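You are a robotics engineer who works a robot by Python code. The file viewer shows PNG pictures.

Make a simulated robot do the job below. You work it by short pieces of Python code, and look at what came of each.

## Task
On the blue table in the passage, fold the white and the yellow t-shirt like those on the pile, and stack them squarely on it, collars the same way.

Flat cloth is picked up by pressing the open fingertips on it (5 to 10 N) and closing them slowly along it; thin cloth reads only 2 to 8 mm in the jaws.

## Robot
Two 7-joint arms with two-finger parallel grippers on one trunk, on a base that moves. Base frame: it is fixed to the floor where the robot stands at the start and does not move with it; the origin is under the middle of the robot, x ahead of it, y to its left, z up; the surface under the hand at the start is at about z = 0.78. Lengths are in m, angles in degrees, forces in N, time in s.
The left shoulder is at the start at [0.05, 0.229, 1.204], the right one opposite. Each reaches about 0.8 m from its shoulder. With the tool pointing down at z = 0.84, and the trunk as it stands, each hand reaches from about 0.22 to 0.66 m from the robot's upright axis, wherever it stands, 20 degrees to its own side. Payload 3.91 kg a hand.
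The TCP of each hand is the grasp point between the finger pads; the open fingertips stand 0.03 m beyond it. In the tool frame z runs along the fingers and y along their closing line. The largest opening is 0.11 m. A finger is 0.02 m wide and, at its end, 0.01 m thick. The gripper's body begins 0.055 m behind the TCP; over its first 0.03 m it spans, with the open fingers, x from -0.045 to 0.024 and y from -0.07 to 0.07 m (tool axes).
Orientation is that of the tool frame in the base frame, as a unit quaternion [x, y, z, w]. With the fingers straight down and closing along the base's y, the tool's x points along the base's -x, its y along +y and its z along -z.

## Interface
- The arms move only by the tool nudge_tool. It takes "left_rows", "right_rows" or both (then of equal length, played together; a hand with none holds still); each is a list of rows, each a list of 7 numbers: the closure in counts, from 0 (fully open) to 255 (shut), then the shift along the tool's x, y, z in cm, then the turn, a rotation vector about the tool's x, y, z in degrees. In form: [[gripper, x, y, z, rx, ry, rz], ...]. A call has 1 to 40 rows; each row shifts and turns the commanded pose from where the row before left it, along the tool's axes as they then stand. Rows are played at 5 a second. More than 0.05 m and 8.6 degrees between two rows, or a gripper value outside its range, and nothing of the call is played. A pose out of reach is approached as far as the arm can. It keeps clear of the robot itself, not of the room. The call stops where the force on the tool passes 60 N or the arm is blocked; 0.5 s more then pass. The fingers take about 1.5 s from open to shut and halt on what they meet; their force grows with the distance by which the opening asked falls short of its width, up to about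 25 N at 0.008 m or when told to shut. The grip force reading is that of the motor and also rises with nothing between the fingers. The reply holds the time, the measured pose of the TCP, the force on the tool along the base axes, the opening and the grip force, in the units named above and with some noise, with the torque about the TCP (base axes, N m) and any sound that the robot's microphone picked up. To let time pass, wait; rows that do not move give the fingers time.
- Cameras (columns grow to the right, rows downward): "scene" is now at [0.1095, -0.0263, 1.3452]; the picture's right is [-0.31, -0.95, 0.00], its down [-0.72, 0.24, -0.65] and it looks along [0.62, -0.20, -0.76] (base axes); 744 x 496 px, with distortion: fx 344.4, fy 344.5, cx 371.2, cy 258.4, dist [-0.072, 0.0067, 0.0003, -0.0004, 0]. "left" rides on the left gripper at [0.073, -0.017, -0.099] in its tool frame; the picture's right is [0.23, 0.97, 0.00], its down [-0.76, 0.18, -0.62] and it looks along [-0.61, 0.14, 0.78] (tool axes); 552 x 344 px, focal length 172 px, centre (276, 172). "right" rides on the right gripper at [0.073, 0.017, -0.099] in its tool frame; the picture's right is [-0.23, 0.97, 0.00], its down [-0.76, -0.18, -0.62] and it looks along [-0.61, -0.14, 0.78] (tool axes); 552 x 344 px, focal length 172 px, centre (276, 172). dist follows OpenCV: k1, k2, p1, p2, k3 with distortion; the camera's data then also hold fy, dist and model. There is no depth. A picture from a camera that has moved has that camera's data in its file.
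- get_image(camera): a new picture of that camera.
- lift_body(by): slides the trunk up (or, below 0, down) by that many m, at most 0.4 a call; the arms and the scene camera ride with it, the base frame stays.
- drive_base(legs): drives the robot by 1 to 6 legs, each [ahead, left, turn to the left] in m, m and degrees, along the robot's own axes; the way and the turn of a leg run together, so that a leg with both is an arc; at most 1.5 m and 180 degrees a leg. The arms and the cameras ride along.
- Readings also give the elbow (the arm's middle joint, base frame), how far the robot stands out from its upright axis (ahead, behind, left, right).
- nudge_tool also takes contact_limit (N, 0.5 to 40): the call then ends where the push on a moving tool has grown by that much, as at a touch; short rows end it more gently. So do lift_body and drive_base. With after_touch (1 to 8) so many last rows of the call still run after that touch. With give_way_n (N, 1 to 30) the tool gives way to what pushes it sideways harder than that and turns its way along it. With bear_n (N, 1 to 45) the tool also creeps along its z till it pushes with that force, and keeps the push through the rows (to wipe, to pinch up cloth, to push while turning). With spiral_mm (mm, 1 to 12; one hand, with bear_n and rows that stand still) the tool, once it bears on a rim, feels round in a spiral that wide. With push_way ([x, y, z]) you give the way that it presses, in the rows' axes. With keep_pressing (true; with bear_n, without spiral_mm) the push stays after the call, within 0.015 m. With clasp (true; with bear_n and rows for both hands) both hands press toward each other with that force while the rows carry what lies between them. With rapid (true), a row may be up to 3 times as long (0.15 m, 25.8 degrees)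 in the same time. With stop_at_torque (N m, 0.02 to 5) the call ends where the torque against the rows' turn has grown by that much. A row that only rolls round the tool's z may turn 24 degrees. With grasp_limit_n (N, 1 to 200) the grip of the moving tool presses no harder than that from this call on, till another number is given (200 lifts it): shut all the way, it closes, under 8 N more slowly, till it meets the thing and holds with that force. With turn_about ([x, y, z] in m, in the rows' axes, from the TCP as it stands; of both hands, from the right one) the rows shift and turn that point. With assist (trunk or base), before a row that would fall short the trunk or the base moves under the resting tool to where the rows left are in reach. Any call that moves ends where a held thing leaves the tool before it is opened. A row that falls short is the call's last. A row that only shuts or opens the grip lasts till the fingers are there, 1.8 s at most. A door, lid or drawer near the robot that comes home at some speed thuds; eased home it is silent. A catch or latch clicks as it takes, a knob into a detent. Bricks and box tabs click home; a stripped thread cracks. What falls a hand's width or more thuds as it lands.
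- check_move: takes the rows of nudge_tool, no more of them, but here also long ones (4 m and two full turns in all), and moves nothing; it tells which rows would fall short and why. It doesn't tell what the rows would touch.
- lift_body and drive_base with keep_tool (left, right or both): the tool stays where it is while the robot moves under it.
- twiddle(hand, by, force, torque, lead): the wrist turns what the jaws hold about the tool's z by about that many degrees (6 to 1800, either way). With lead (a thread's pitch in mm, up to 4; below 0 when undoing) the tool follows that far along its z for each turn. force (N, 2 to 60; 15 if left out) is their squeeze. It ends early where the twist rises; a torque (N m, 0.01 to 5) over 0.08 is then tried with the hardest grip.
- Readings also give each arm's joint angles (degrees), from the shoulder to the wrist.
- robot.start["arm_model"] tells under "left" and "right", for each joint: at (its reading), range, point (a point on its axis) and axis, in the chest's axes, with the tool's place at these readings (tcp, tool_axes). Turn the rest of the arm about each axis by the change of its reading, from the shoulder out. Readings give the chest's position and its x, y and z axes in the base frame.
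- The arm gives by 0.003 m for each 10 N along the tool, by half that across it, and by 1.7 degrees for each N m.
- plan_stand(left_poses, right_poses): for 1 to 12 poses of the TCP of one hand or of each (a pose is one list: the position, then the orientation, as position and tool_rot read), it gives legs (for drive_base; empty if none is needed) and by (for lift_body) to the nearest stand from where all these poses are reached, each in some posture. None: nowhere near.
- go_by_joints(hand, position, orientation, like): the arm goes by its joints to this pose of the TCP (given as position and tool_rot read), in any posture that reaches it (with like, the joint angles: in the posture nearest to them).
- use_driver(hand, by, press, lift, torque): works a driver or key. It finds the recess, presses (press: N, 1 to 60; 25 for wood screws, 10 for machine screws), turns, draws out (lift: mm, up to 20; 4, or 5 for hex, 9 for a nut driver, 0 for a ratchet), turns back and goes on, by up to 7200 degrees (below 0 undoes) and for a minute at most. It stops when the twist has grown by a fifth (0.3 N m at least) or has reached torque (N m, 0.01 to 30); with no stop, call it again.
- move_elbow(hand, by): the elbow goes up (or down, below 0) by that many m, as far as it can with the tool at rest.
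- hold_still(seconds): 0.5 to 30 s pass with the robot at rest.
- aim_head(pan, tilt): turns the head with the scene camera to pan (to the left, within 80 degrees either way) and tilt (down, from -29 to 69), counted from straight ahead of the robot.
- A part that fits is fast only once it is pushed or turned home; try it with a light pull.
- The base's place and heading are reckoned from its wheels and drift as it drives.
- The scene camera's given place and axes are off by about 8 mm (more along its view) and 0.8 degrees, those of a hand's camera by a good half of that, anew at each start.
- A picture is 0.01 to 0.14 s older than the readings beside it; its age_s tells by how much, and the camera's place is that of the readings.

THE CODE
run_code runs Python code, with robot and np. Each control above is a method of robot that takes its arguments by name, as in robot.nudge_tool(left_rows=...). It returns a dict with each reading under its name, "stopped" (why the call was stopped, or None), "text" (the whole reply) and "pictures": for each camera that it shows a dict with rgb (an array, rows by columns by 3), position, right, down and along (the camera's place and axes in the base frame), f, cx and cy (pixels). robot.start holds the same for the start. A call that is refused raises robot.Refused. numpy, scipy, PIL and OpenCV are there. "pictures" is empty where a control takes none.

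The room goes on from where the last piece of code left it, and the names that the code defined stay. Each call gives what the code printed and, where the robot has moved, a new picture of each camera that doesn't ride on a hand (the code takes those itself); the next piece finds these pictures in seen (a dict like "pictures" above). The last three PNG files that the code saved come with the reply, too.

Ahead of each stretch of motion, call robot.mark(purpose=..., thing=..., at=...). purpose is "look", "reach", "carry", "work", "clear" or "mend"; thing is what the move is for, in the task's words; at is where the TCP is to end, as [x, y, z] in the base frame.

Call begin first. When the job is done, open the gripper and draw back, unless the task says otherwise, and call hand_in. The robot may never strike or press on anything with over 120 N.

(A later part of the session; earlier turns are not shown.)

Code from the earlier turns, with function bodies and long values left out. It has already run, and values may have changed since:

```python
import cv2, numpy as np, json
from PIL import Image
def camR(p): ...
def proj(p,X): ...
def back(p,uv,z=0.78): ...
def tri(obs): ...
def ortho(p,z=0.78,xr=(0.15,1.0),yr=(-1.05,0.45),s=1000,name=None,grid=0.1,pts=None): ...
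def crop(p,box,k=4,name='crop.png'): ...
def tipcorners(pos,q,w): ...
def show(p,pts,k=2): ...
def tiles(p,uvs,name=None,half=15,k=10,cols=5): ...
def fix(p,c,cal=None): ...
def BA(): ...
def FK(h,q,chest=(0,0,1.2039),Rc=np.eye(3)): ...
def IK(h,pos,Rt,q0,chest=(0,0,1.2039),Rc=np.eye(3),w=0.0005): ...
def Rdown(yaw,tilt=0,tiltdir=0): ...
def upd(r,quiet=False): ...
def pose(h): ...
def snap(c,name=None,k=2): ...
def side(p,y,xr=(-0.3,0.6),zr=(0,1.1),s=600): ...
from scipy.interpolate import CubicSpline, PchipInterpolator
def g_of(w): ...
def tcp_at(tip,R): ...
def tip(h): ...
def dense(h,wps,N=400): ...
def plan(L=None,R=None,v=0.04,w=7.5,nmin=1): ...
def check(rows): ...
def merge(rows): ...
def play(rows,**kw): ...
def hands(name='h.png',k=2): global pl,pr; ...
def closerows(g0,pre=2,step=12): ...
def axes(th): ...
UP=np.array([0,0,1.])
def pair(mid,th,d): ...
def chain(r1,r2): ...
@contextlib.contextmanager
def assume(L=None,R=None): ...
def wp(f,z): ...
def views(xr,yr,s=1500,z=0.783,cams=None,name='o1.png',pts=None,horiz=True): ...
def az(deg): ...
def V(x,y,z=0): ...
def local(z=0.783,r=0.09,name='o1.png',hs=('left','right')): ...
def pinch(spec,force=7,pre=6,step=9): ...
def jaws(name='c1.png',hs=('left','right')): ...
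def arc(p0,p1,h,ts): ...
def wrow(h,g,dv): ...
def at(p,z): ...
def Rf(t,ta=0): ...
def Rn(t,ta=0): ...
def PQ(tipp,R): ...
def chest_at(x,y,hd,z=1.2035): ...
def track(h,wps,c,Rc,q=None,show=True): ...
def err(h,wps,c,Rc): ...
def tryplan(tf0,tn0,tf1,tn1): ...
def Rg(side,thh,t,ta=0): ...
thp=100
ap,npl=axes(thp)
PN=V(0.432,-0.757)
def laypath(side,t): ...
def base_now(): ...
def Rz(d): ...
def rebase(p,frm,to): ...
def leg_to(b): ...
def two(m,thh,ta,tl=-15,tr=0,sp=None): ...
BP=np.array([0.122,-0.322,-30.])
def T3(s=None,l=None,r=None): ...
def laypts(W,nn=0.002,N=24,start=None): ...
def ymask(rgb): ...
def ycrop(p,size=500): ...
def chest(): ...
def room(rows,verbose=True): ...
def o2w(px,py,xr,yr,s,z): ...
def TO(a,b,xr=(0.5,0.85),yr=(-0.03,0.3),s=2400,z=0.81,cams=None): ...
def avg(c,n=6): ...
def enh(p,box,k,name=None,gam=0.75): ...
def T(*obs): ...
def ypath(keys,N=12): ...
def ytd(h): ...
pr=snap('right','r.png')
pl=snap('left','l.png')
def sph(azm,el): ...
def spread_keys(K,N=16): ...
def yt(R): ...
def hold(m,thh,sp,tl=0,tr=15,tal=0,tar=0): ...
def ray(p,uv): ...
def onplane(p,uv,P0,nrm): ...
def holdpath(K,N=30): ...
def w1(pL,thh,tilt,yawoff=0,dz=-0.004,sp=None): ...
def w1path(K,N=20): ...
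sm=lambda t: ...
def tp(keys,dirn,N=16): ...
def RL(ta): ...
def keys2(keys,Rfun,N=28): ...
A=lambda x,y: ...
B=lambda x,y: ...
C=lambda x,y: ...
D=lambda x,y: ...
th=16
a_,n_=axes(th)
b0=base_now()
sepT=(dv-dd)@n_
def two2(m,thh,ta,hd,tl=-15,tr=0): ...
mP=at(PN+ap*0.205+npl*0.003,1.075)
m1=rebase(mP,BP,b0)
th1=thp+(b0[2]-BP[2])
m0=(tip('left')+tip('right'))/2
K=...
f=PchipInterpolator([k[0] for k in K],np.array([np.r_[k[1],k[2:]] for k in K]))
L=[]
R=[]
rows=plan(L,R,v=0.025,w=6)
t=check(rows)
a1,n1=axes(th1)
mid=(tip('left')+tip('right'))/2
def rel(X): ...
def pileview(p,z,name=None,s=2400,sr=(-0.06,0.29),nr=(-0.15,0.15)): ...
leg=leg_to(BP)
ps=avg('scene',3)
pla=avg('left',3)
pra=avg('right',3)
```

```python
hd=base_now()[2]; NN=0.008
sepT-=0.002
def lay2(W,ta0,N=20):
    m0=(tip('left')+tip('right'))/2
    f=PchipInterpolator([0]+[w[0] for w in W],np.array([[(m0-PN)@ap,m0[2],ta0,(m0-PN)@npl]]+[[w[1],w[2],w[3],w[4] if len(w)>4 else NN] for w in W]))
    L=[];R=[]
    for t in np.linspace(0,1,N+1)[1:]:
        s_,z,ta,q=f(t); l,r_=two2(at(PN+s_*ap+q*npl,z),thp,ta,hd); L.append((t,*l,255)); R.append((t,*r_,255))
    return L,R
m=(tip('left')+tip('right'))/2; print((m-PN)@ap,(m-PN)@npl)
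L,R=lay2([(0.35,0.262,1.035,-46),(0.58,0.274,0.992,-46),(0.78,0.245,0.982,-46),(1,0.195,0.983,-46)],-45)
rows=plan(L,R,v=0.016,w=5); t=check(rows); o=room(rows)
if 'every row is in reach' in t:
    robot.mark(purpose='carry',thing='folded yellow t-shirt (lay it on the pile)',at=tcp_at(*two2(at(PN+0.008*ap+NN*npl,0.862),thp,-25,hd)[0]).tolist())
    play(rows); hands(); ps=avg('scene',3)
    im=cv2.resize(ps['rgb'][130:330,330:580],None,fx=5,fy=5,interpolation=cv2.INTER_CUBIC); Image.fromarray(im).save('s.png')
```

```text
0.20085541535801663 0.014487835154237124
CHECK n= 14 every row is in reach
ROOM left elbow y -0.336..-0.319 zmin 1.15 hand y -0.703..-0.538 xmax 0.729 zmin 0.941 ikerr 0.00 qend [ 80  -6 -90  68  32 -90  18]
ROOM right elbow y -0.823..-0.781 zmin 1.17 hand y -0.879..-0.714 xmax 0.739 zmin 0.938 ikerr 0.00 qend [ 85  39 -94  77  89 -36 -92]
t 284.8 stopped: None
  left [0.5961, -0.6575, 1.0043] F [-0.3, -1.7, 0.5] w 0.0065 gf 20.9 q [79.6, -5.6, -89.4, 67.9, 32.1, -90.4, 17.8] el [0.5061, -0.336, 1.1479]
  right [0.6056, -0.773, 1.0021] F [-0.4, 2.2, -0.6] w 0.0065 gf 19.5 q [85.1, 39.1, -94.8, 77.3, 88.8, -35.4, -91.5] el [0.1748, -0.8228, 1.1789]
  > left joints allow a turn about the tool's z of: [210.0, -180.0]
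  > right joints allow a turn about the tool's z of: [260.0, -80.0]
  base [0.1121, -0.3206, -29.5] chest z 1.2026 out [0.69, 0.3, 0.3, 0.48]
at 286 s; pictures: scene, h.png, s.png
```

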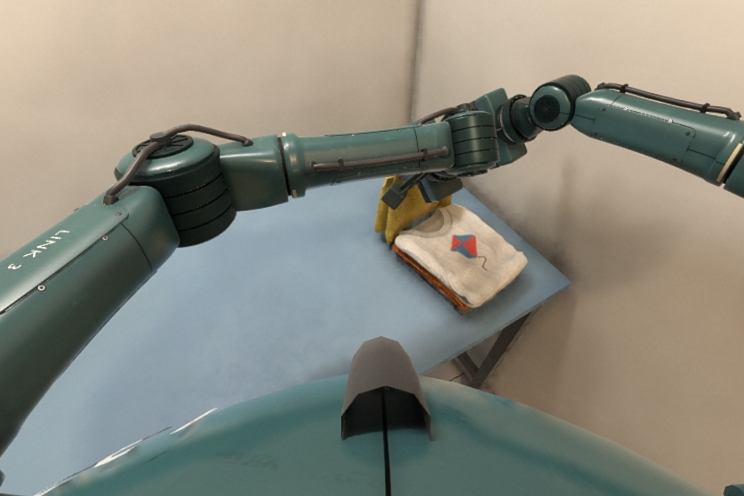

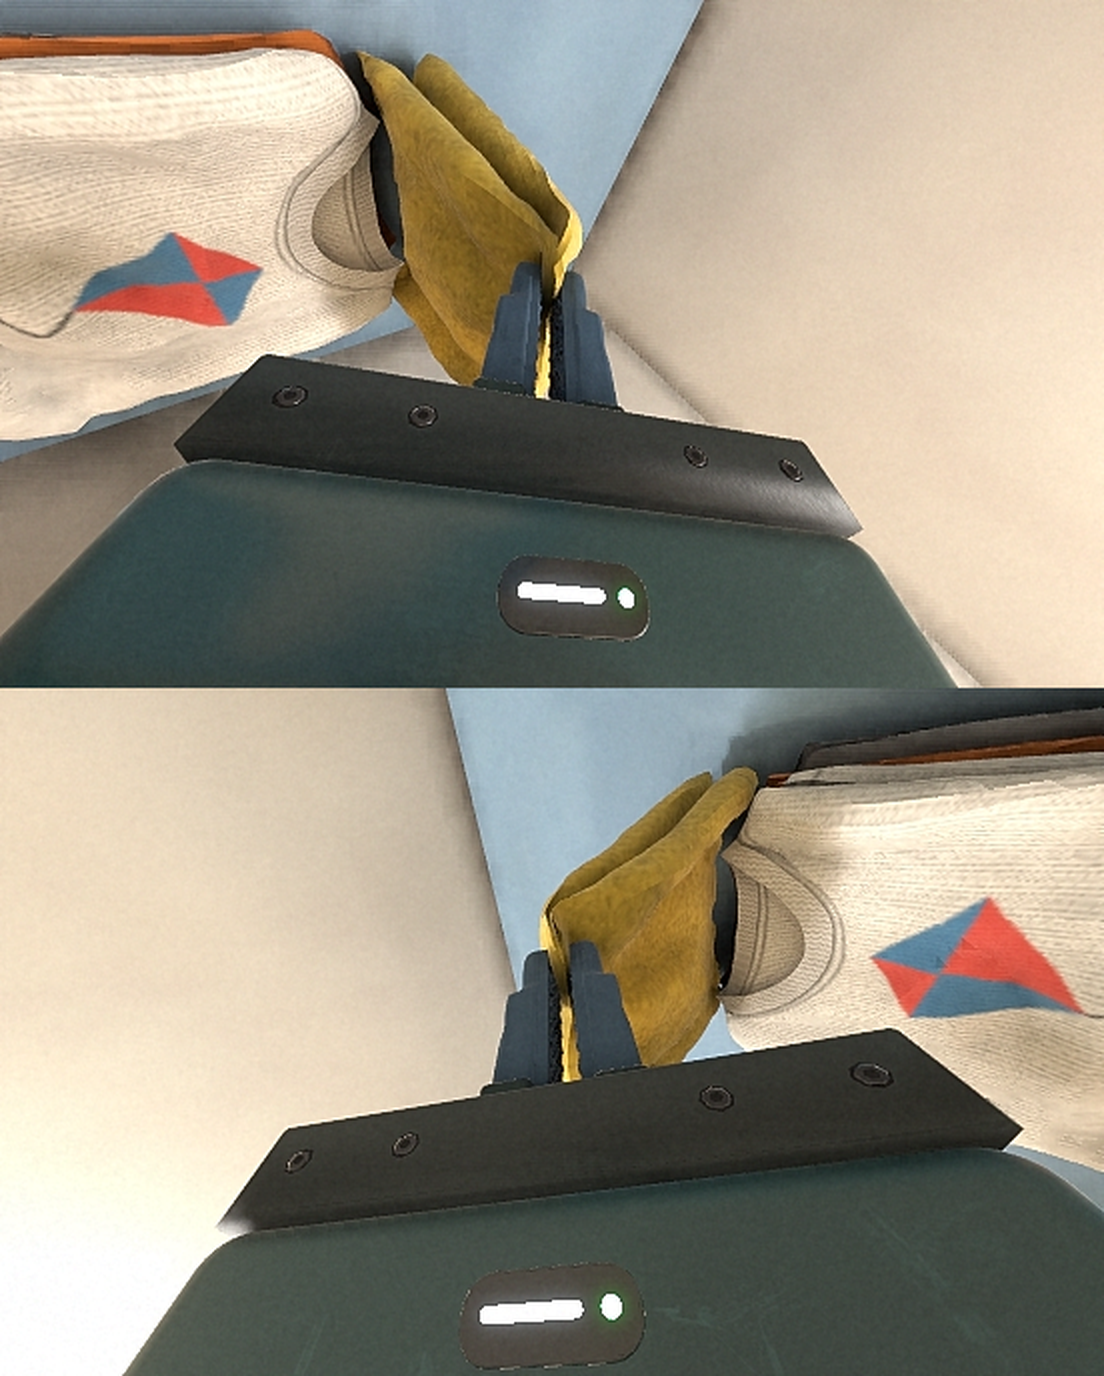

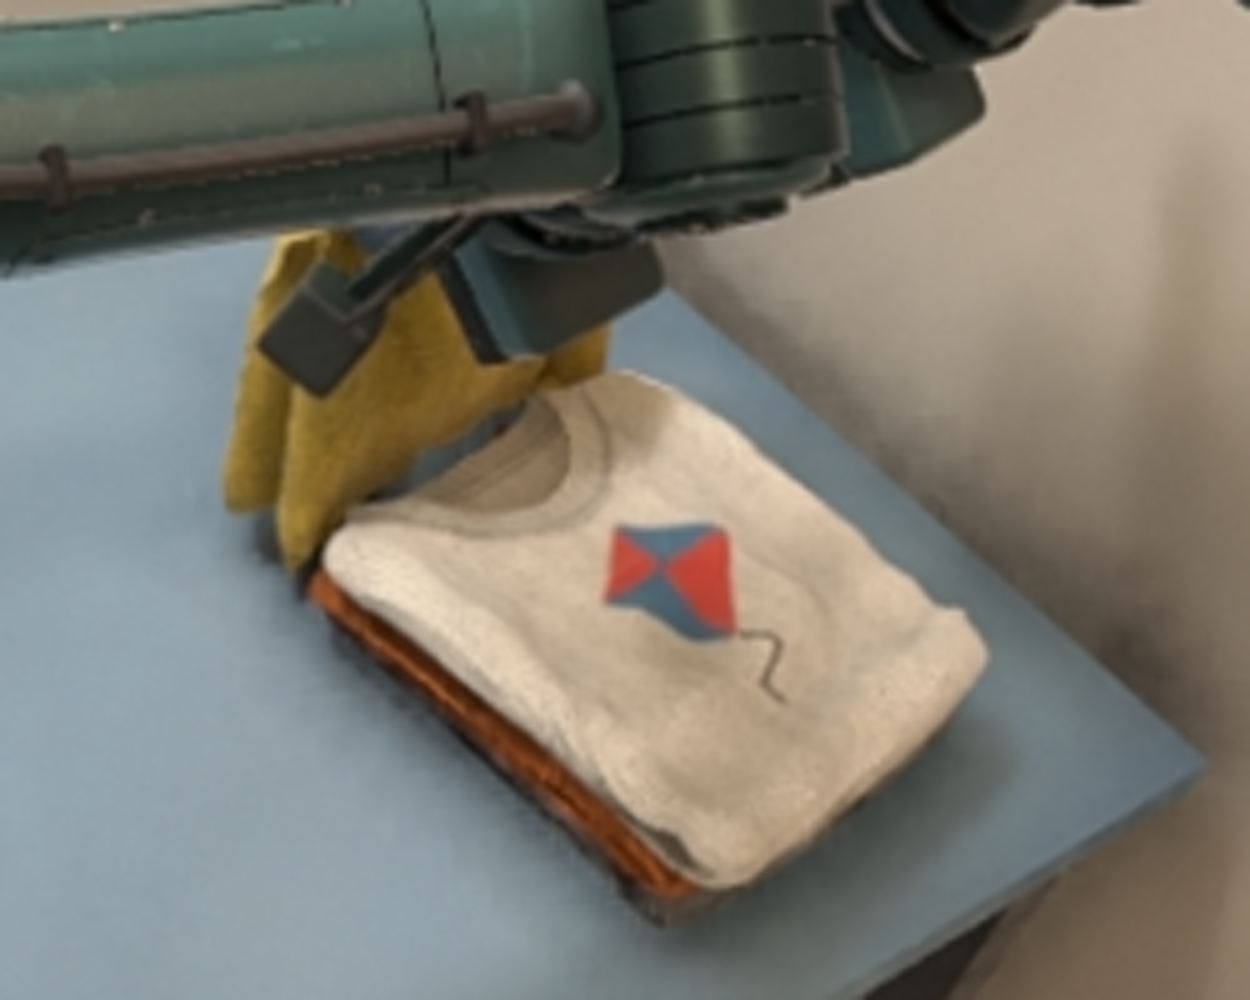

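```python
L,R=lay2([(0.42,0.128,0.958,-46),(0.8,0.072,0.913,-42),(1,0.048,0.888,-38)],-46)
rows=plan(L,R,v=0.014,w=5); t=check(rows); o=room(rows)
if 'every row is in reach' in t:
    play(rows); hands(); ps=avg('scene',3)
    im=cv2.resize(ps['rgb'][150:350,330:580],None,fx=5,fy=5,interpolation=cv2.INTER_CUBIC); Image.fromarray(im).save('s.png')
    Image.fromarray(np.hstack([pileview(p,0.85,s=2000) for p in (pl,ps,pr)])).save('o1.png')
```

```text
CHECK n= 14 every row is in reach
ROOM left elbow y -0.376..-0.346 zmin 1.09 hand y -0.728..-0.556 xmax 0.627 zmin 0.853 ikerr 0.00 qend [ 68 -18 -94  66  30 -93  31]
ROOM right elbow y -0.850..-0.835 zmin 1.16 hand y -0.902..-0.732 xmax 0.637 zmin 0.850 ikerr 0.00 qend [  79   59 -101   97   81  -32  -89]
t 288.9 stopped: None
  left [0.4541, -0.6816, 0.9119] F [0.4, -1.6, 0.8] w 0.0065 gf 20.6 q [67.6, -18.2, -93.7, 65.7, 29.5, -93.4, 30.7] el [0.4431, -0.3751, 1.092]
  right [0.4656, -0.797, 0.9113] F [0.0, 1.8, -0.5] w 0.0065 gf 19.6 q [78.9, 58.6, -101.1, 96.5, 81.2, -32.4, -89.3] el [0.0698, -0.8498, 1.1651]
  > left joints allow a turn about the tool's z of: [210.0, -110.0]
  > right joints allow a turn about the tool's z of: [260.0, -80.0]
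  base [0.1121, -0.3206, -29.5] chest z 1.2034 out [0.58, 0.3, 0.3, 0.55]
at 290 s; pictures: scene, h.png, s.png, o1.png
```

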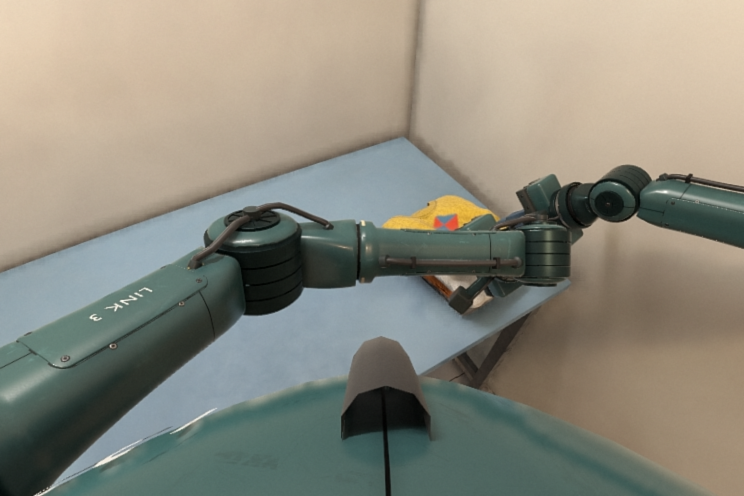

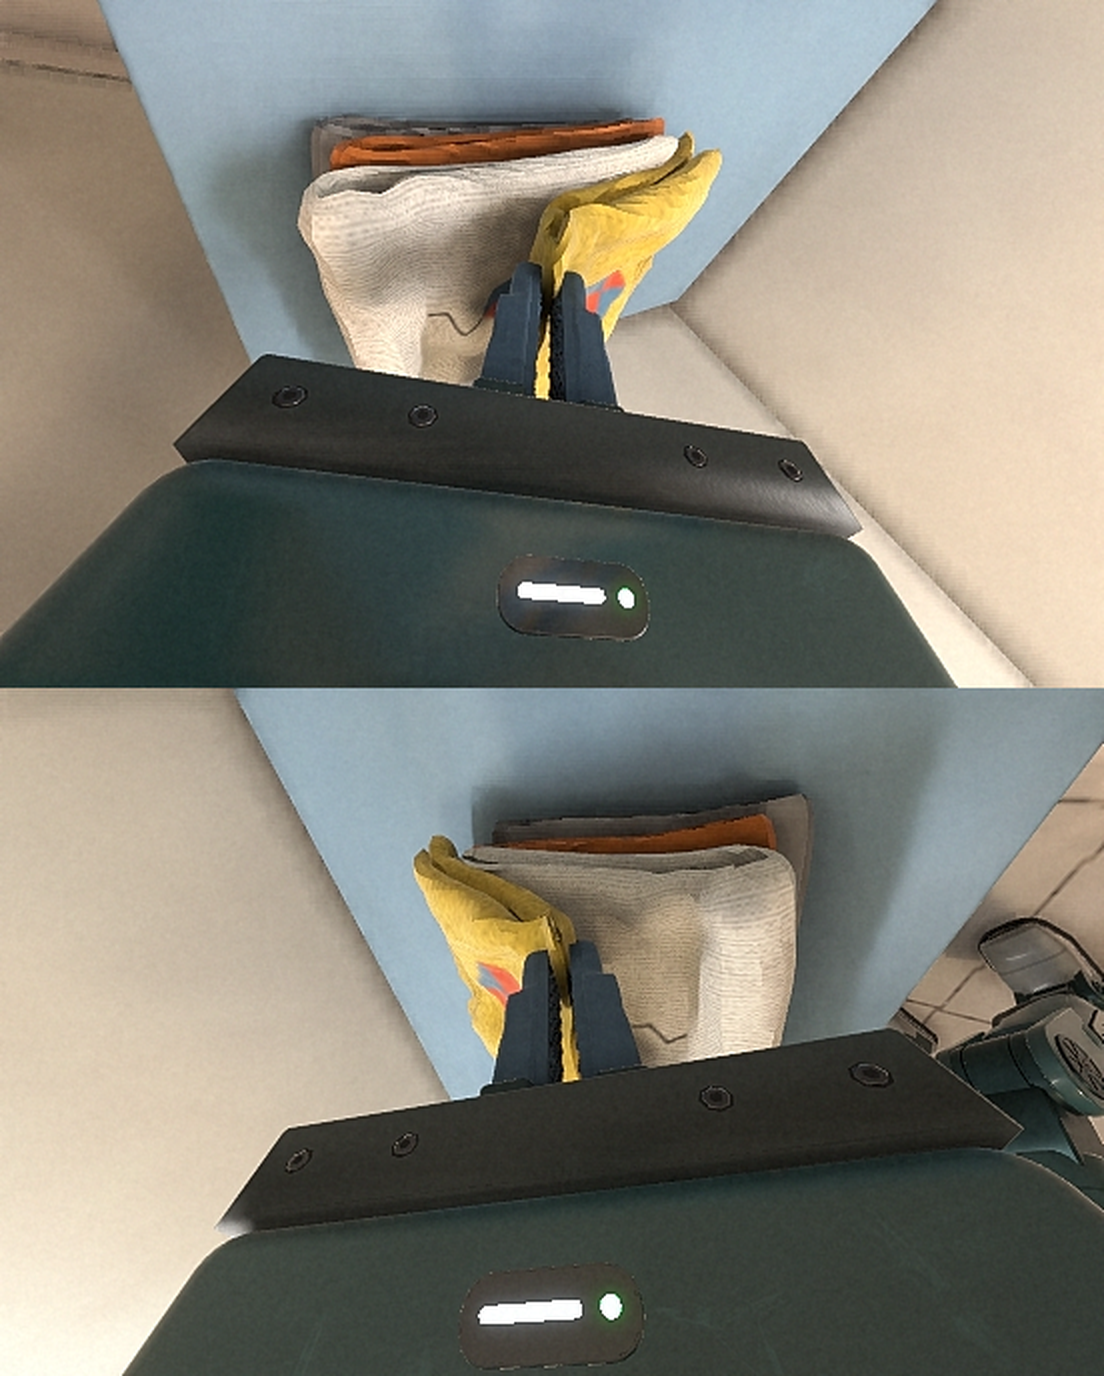

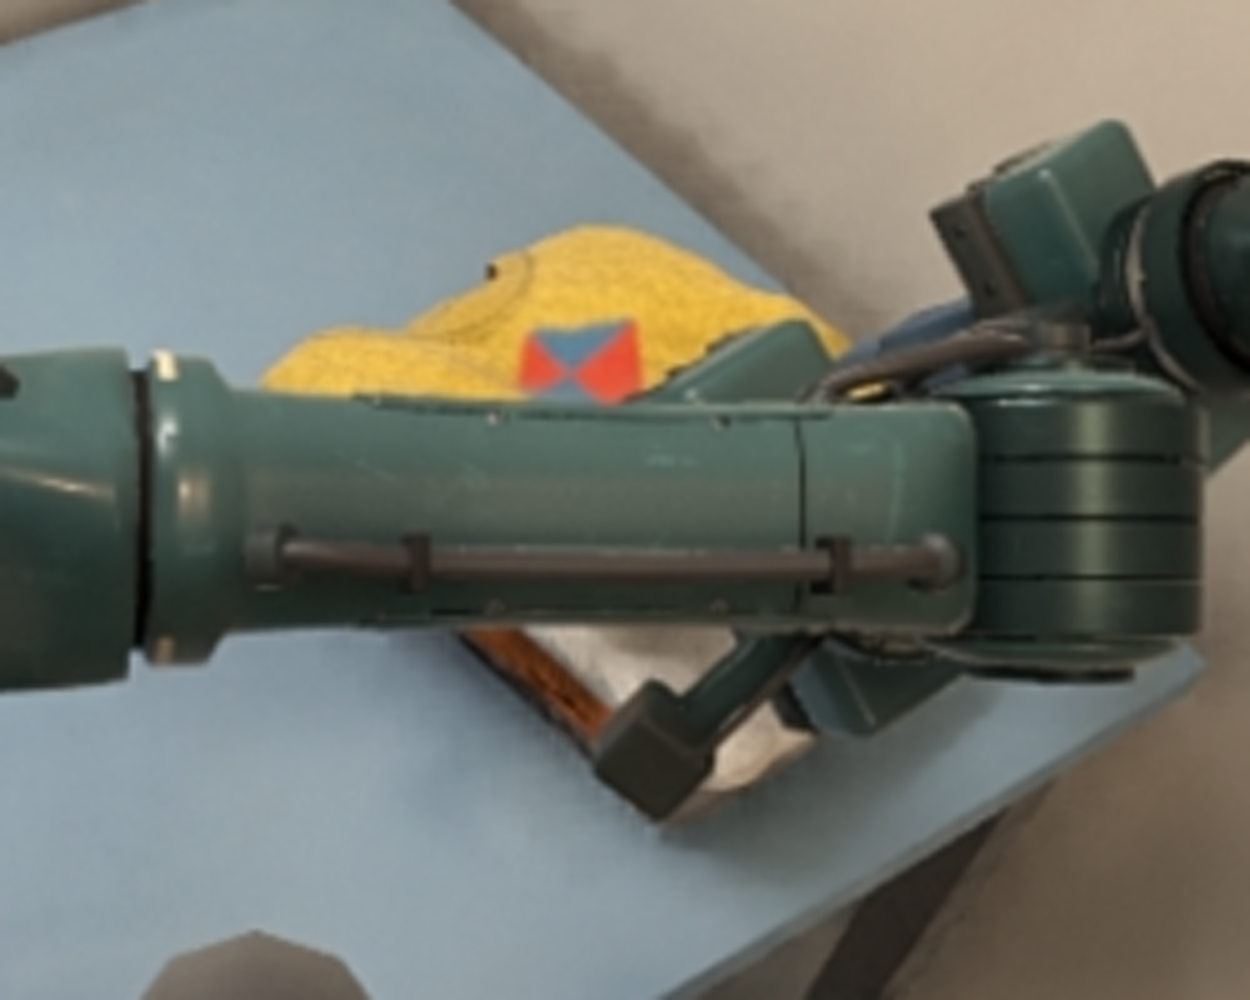

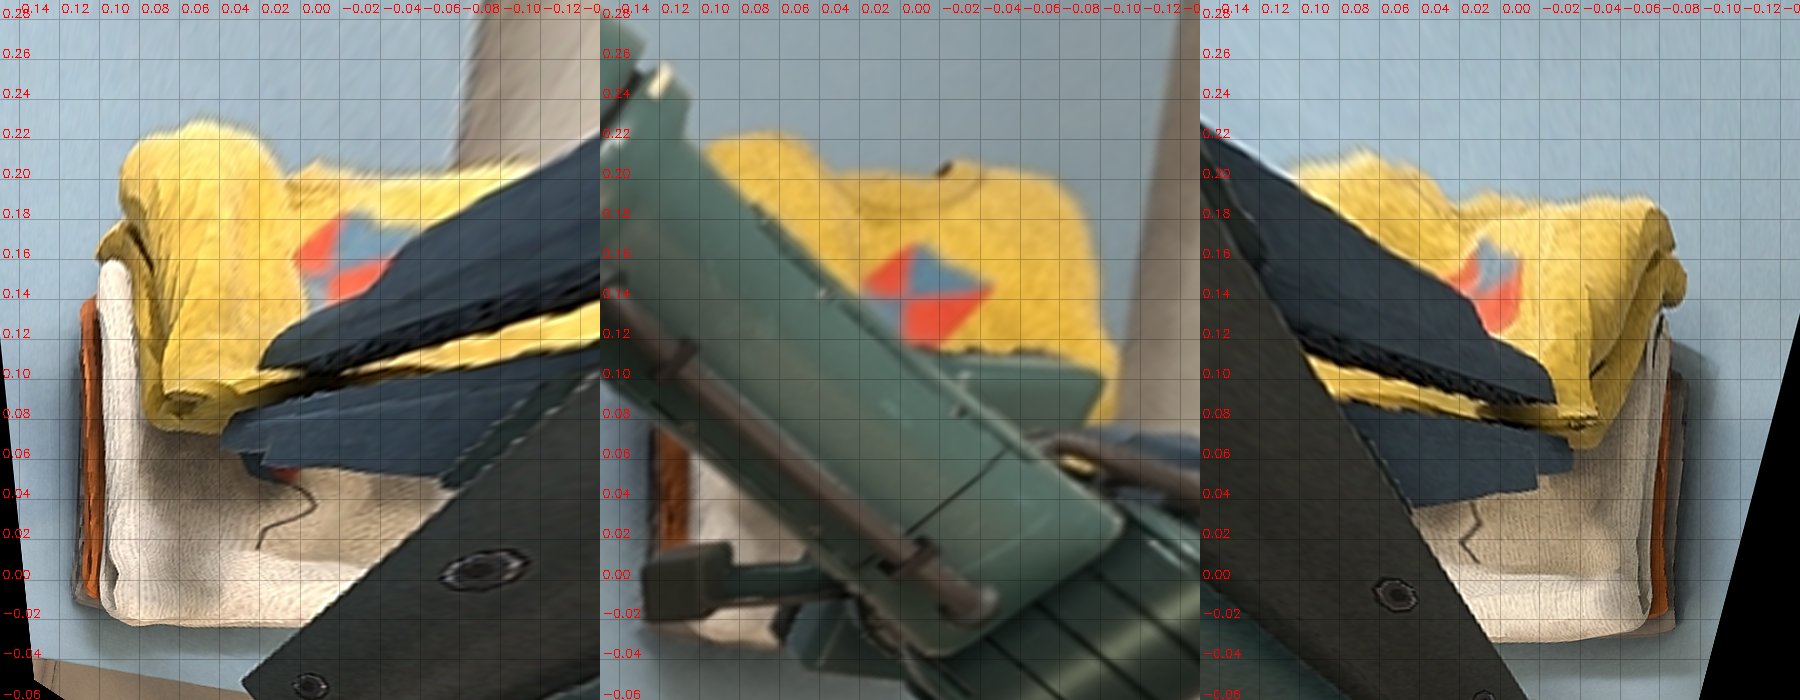

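```python
dd=Rz(hd)@V(0.009,0)
def sh(p,d): q=dict(p); q['position']=np.array(p['position'])+d; return q
plm,prm=sh(pl,-dd/2),sh(pr,dd/2)
def prel(X): return 's %.3f n %.3f z %.3f'%((X-PN)@ap,(X-PN)@npl,X[2])
for nm,(u,v) in {'tail end':((430,314),(686,1036-688)),'tail bend':((466,335),(652,1025-688))}.items():
    X,e=T((plm,np.array(u)/2),(prm,np.array(v)/2)); print(nm,prel(X),e)
L,R=lay2([(0.55,0.026,0.875,-30),(1,0.010,0.866,-22)],-38)
rows=plan(L,R,v=0.009,w=4); t=check(rows); o=room(rows)
if 'every row is in reach' in t:
    play(rows); hands(); ps=avg('scene',3)
    im=cv2.resize(ps['rgb'][150:350,330:580],None,fx=5,fy=5,interpolation=cv2.INTER_CUBIC); Image.fromarray(im).save('s.png')
    Image.fromarray(np.hstack([pileview(p,0.85,s=2000) for p in (sh(pl,-dd/2),ps,sh(pr,dd/2))])).save('o1.png')
```

```text
tail end s 0.015 n 0.016 z 0.843 [[-0.6, 0.0], [-0.7, -0.0]]
tail bend s 0.029 n 0.003 z 0.855 [[-1.7, -0.1], [-1.9, 0.2]]
CHECK n= 6 every row is in reach
ROOM left elbow y -0.373..-0.367 zmin 1.08 hand y -0.733..-0.576 xmax 0.505 zmin 0.845 ikerr 0.00 qend [ 64 -17 -87  67  36 -88  30]
ROOM right elbow y -0.850..-0.849 zmin 1.17 hand y -0.903..-0.750 xmax 0.514 zmin 0.842 ikerr 0.00 qend [  82   56 -104   95   83  -48  -89]
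t 295.0 stopped: None
  left [0.4231, -0.6884, 0.8952] F [0.7, -1.2, 0.4] w 0.0063 gf 20.4 q [63.6, -16.8, -86.4, 66.5, 35.9, -88.2, 29.2] el [0.4432, -0.3669, 1.0751]
  right [0.4343, -0.8027, 0.8924] F [0.1, 0.7, 0.3] w 0.0063 gf 19.5 q [81.8, 56.2, -103.5, 95.1, 82.3, -48.3, -88.2] el [0.0841, -0.849, 1.172]
  > left joints allow a turn about the tool's z of: [210.0, -90.0]
  > right joints allow a turn about the tool's z of: [260.0, -80.0]
  base [0.1121, -0.3206, -29.5] chest z 1.2035 out [0.56, 0.3, 0.3, 0.54]
at 296 s; pictures: scene, h.png, s.png, o1.png
```

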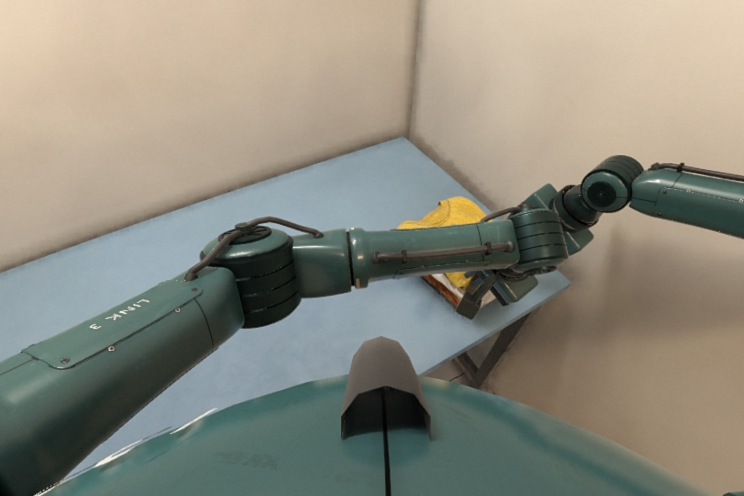

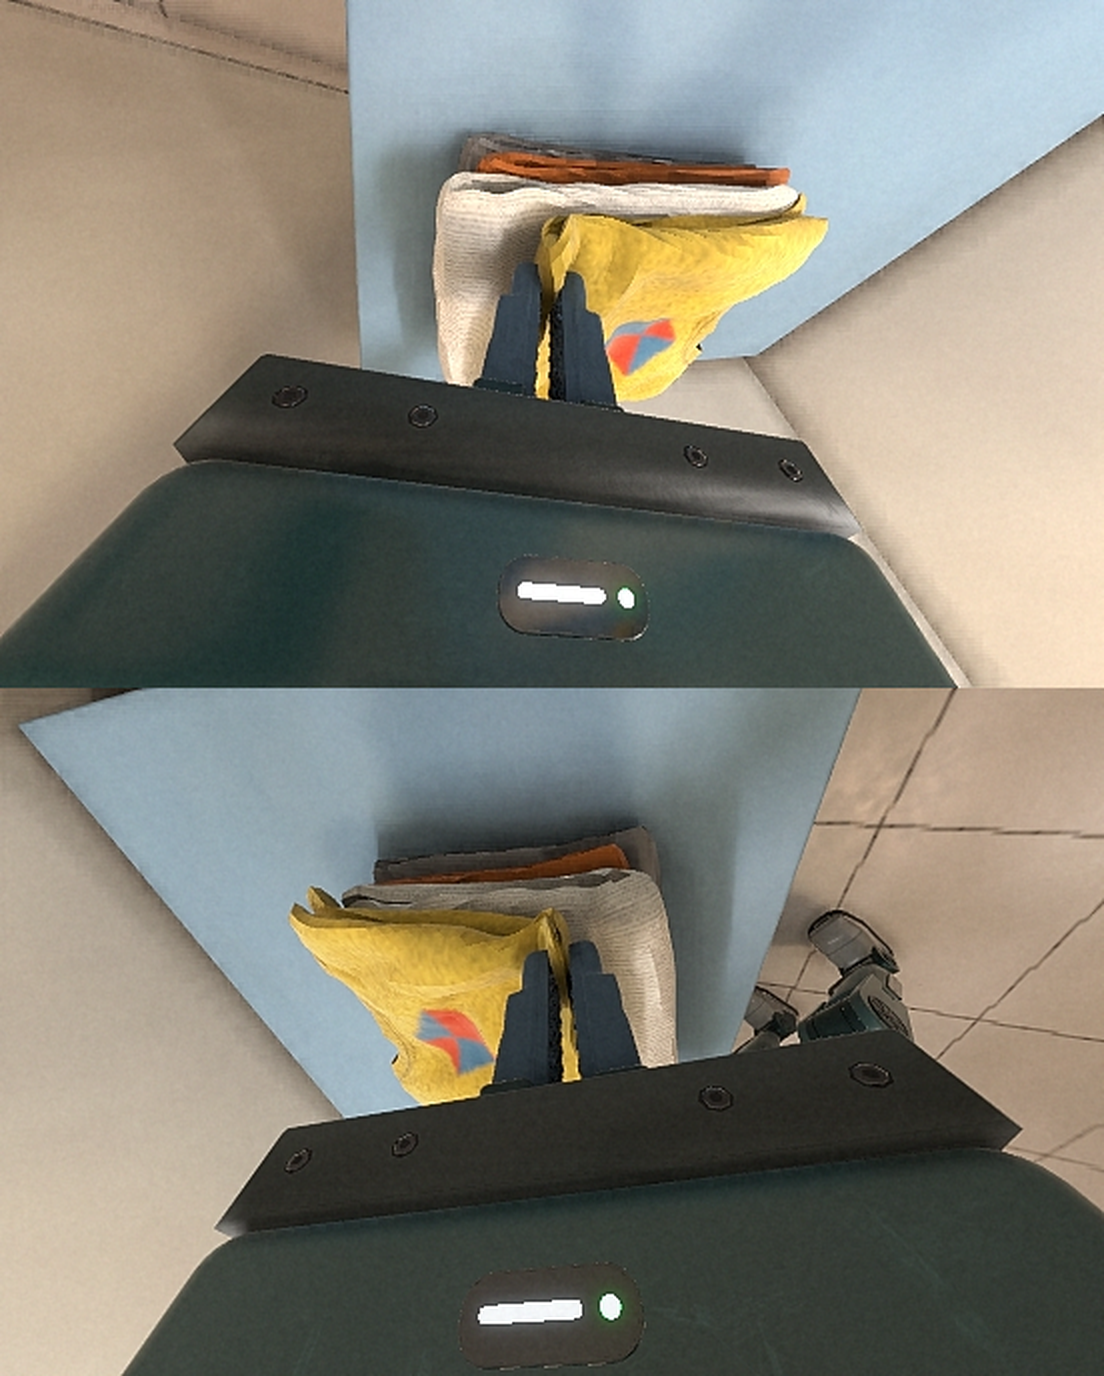

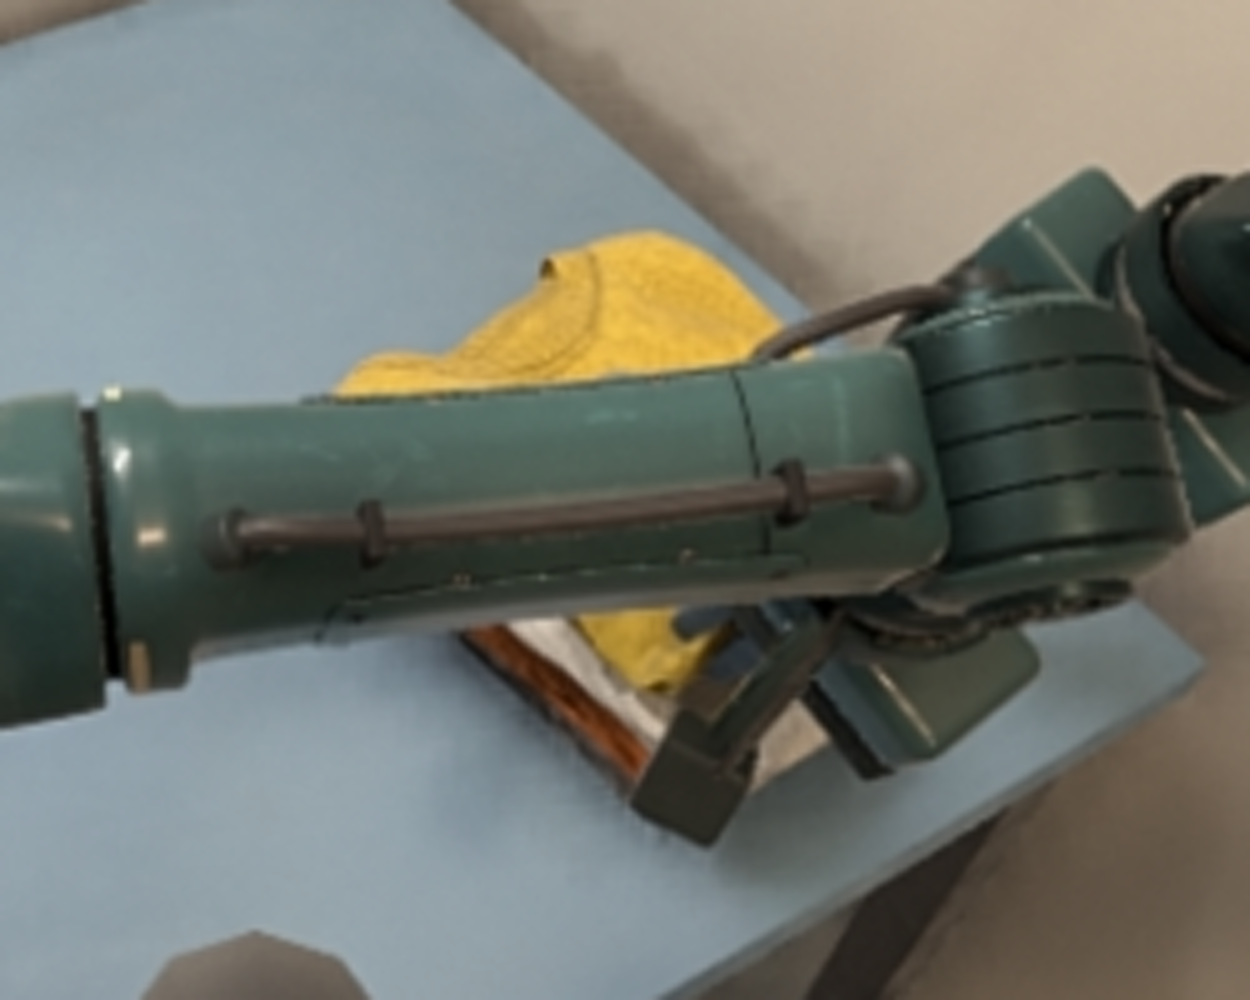

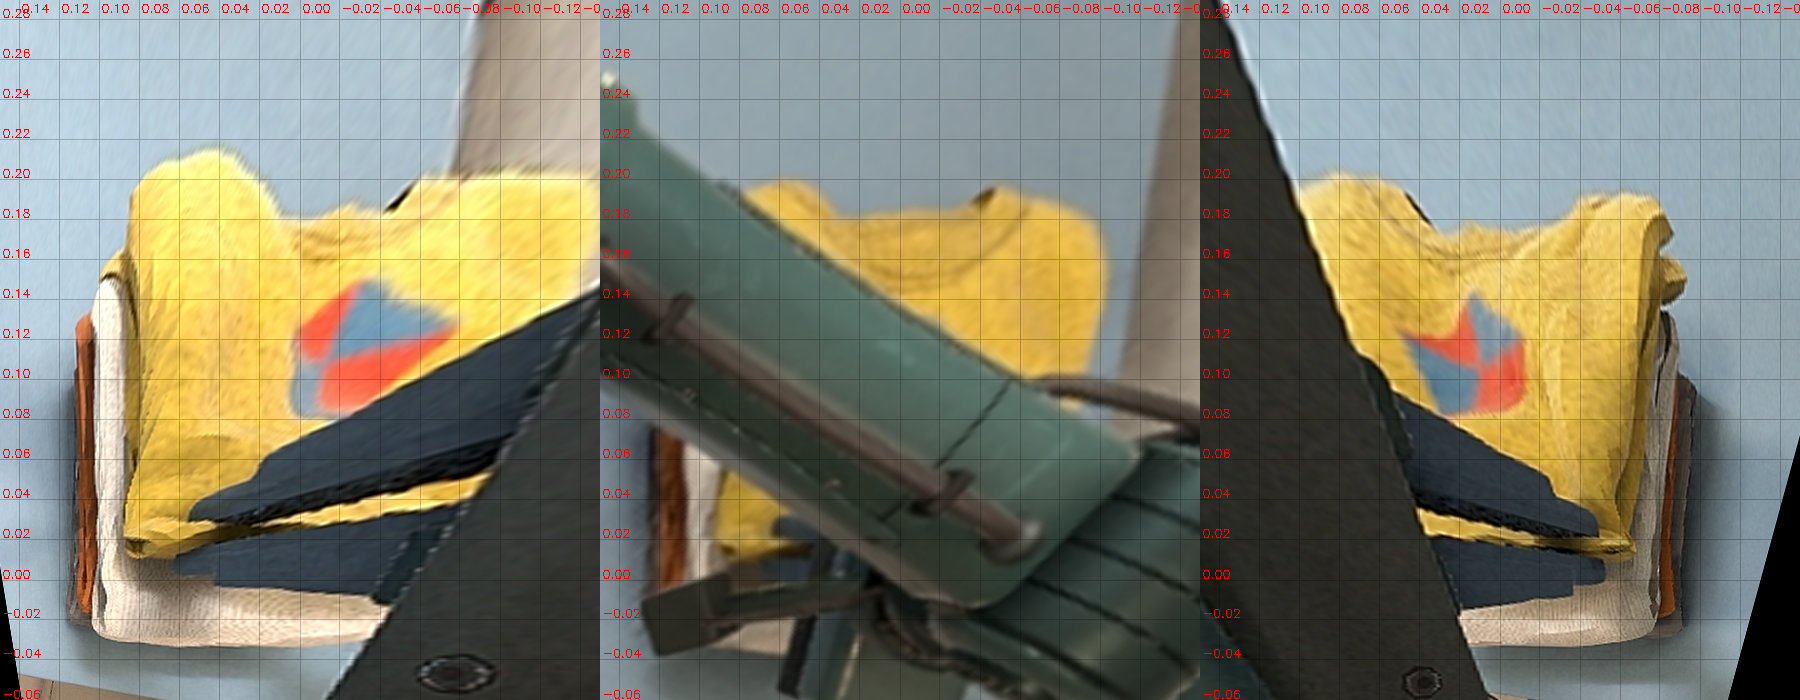

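```python
pla=avg('left',4); pra=avg('right',4); plm,prm=sh(pla,-dd/2),sh(pra,dd/2)
im1=cv2.resize(pla['rgb'][55:205,215:425],None,fx=4.5,fy=4.5,interpolation=cv2.INTER_CUBIC); im2=cv2.resize(pra['rgb'][60:210,135:345],None,fx=4.5,fy=4.5,interpolation=cv2.INTER_CUBIC)
Image.fromarray(np.hstack([im1,im2])).save('c1.png')
for nm,(u,v) in {'kite centre':((640,339),(455,1036-688)),'kite top':((669,320),(421,1011-688))}.items():
    X,e=T((plm,np.array(u)/2),(prm,np.array(v)/2)); print(nm,prel(X),e)
X,e=T((plm,(700/2,347/2)),(sh(ps,-dd/2),(330+545/5,150+265/5))); print('right neck',prel(X),e)
```

```text
kite centre s 0.094 n 0.000 z 0.861 [[-0.9, -0.5], [-1.0, 0.6]]
kite top s 0.132 n -0.005 z 0.846 [[-0.8, -0.4], [-0.8, 0.5]]
right neck s 0.185 n -0.039 z 0.854 [[1.2, -1.3], [1.4, -0.4]]
at 298 s; pictures: c1.png
```

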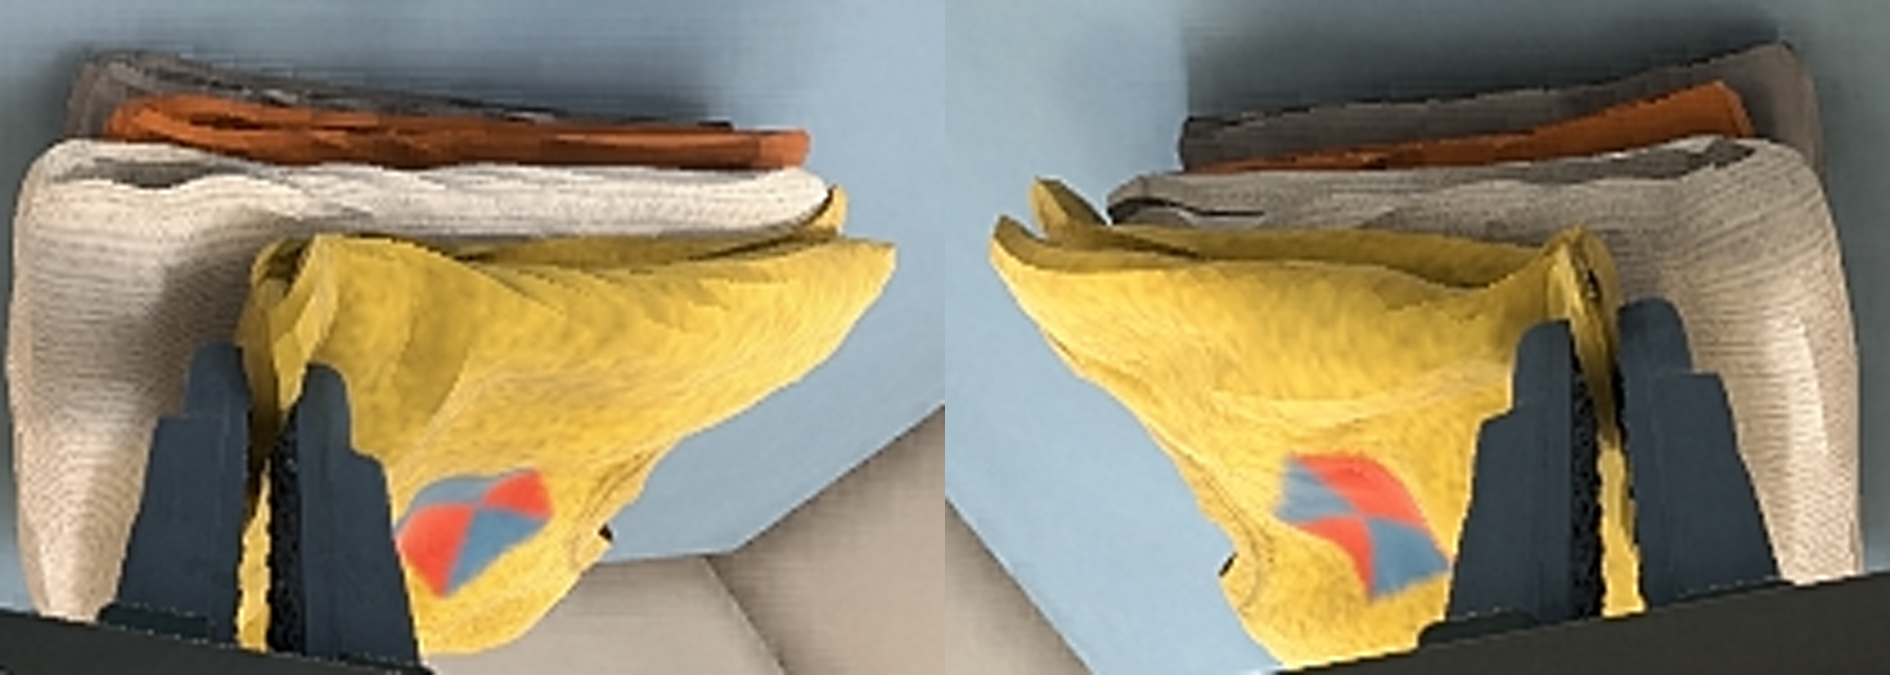

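```python
g40=g_of(0.04)
robot.mark(purpose='clear',thing='folded yellow t-shirt (let go)',at=(pose('left')[0]+UP*0.005).tolist())
rows={h+'_rows':[wrow(h,215,UP*0.002),wrow(h,185,UP*0.002),wrow(h,g40,UP*0.001),wrow(h,g40,[0,0,0]),wrow(h,g40,[0,0,0])] for h in ('left','right')}
play(rows); hands()
im1=cv2.resize(pl['rgb'][55:205,215:425],None,fx=4.5,fy=4.5,interpolation=cv2.INTER_CUBIC); im2=cv2.resize(pr['rgb'][60:210,135:345],None,fx=4.5,fy=4.5,interpolation=cv2.INTER_CUBIC)
Image.fromarray(np.hstack([im1,im2])).save('c1.png'); print(prel(tip('left')),prel(tip('right')))
```

```text
t 298.7 stopped: None
  left [0.4235, -0.6877, 0.8997] F [0.2, -1.0, 0.4] w 0.0399 gf 0.0 q [63.9, -16.6, -86.2, 67.3, 36.1, -88.8, 29.2] el [0.444, -0.366, 1.0758]
  right [0.4341, -0.803, 0.8973] F [-0.4, 0.6, -0.2] w 0.0403 gf 0.1 q [82.3, 56.6, -103.2, 95.6, 82.5, -48.9, -88.2] el [0.0819, -0.85, 1.1739]
  > left joints allow a turn about the tool's z of: [210.0, -90.0]
  > right joints allow a turn about the tool's z of: [260.0, -80.0]
  base [0.1121, -0.3206, -29.5] chest z 1.2034 out [0.56, 0.3, 0.3, 0.54]
s 0.015 n 0.062 z 0.873 s 0.005 n -0.046 z 0.869
at 299 s; pictures: scene, h.png, c1.png
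```

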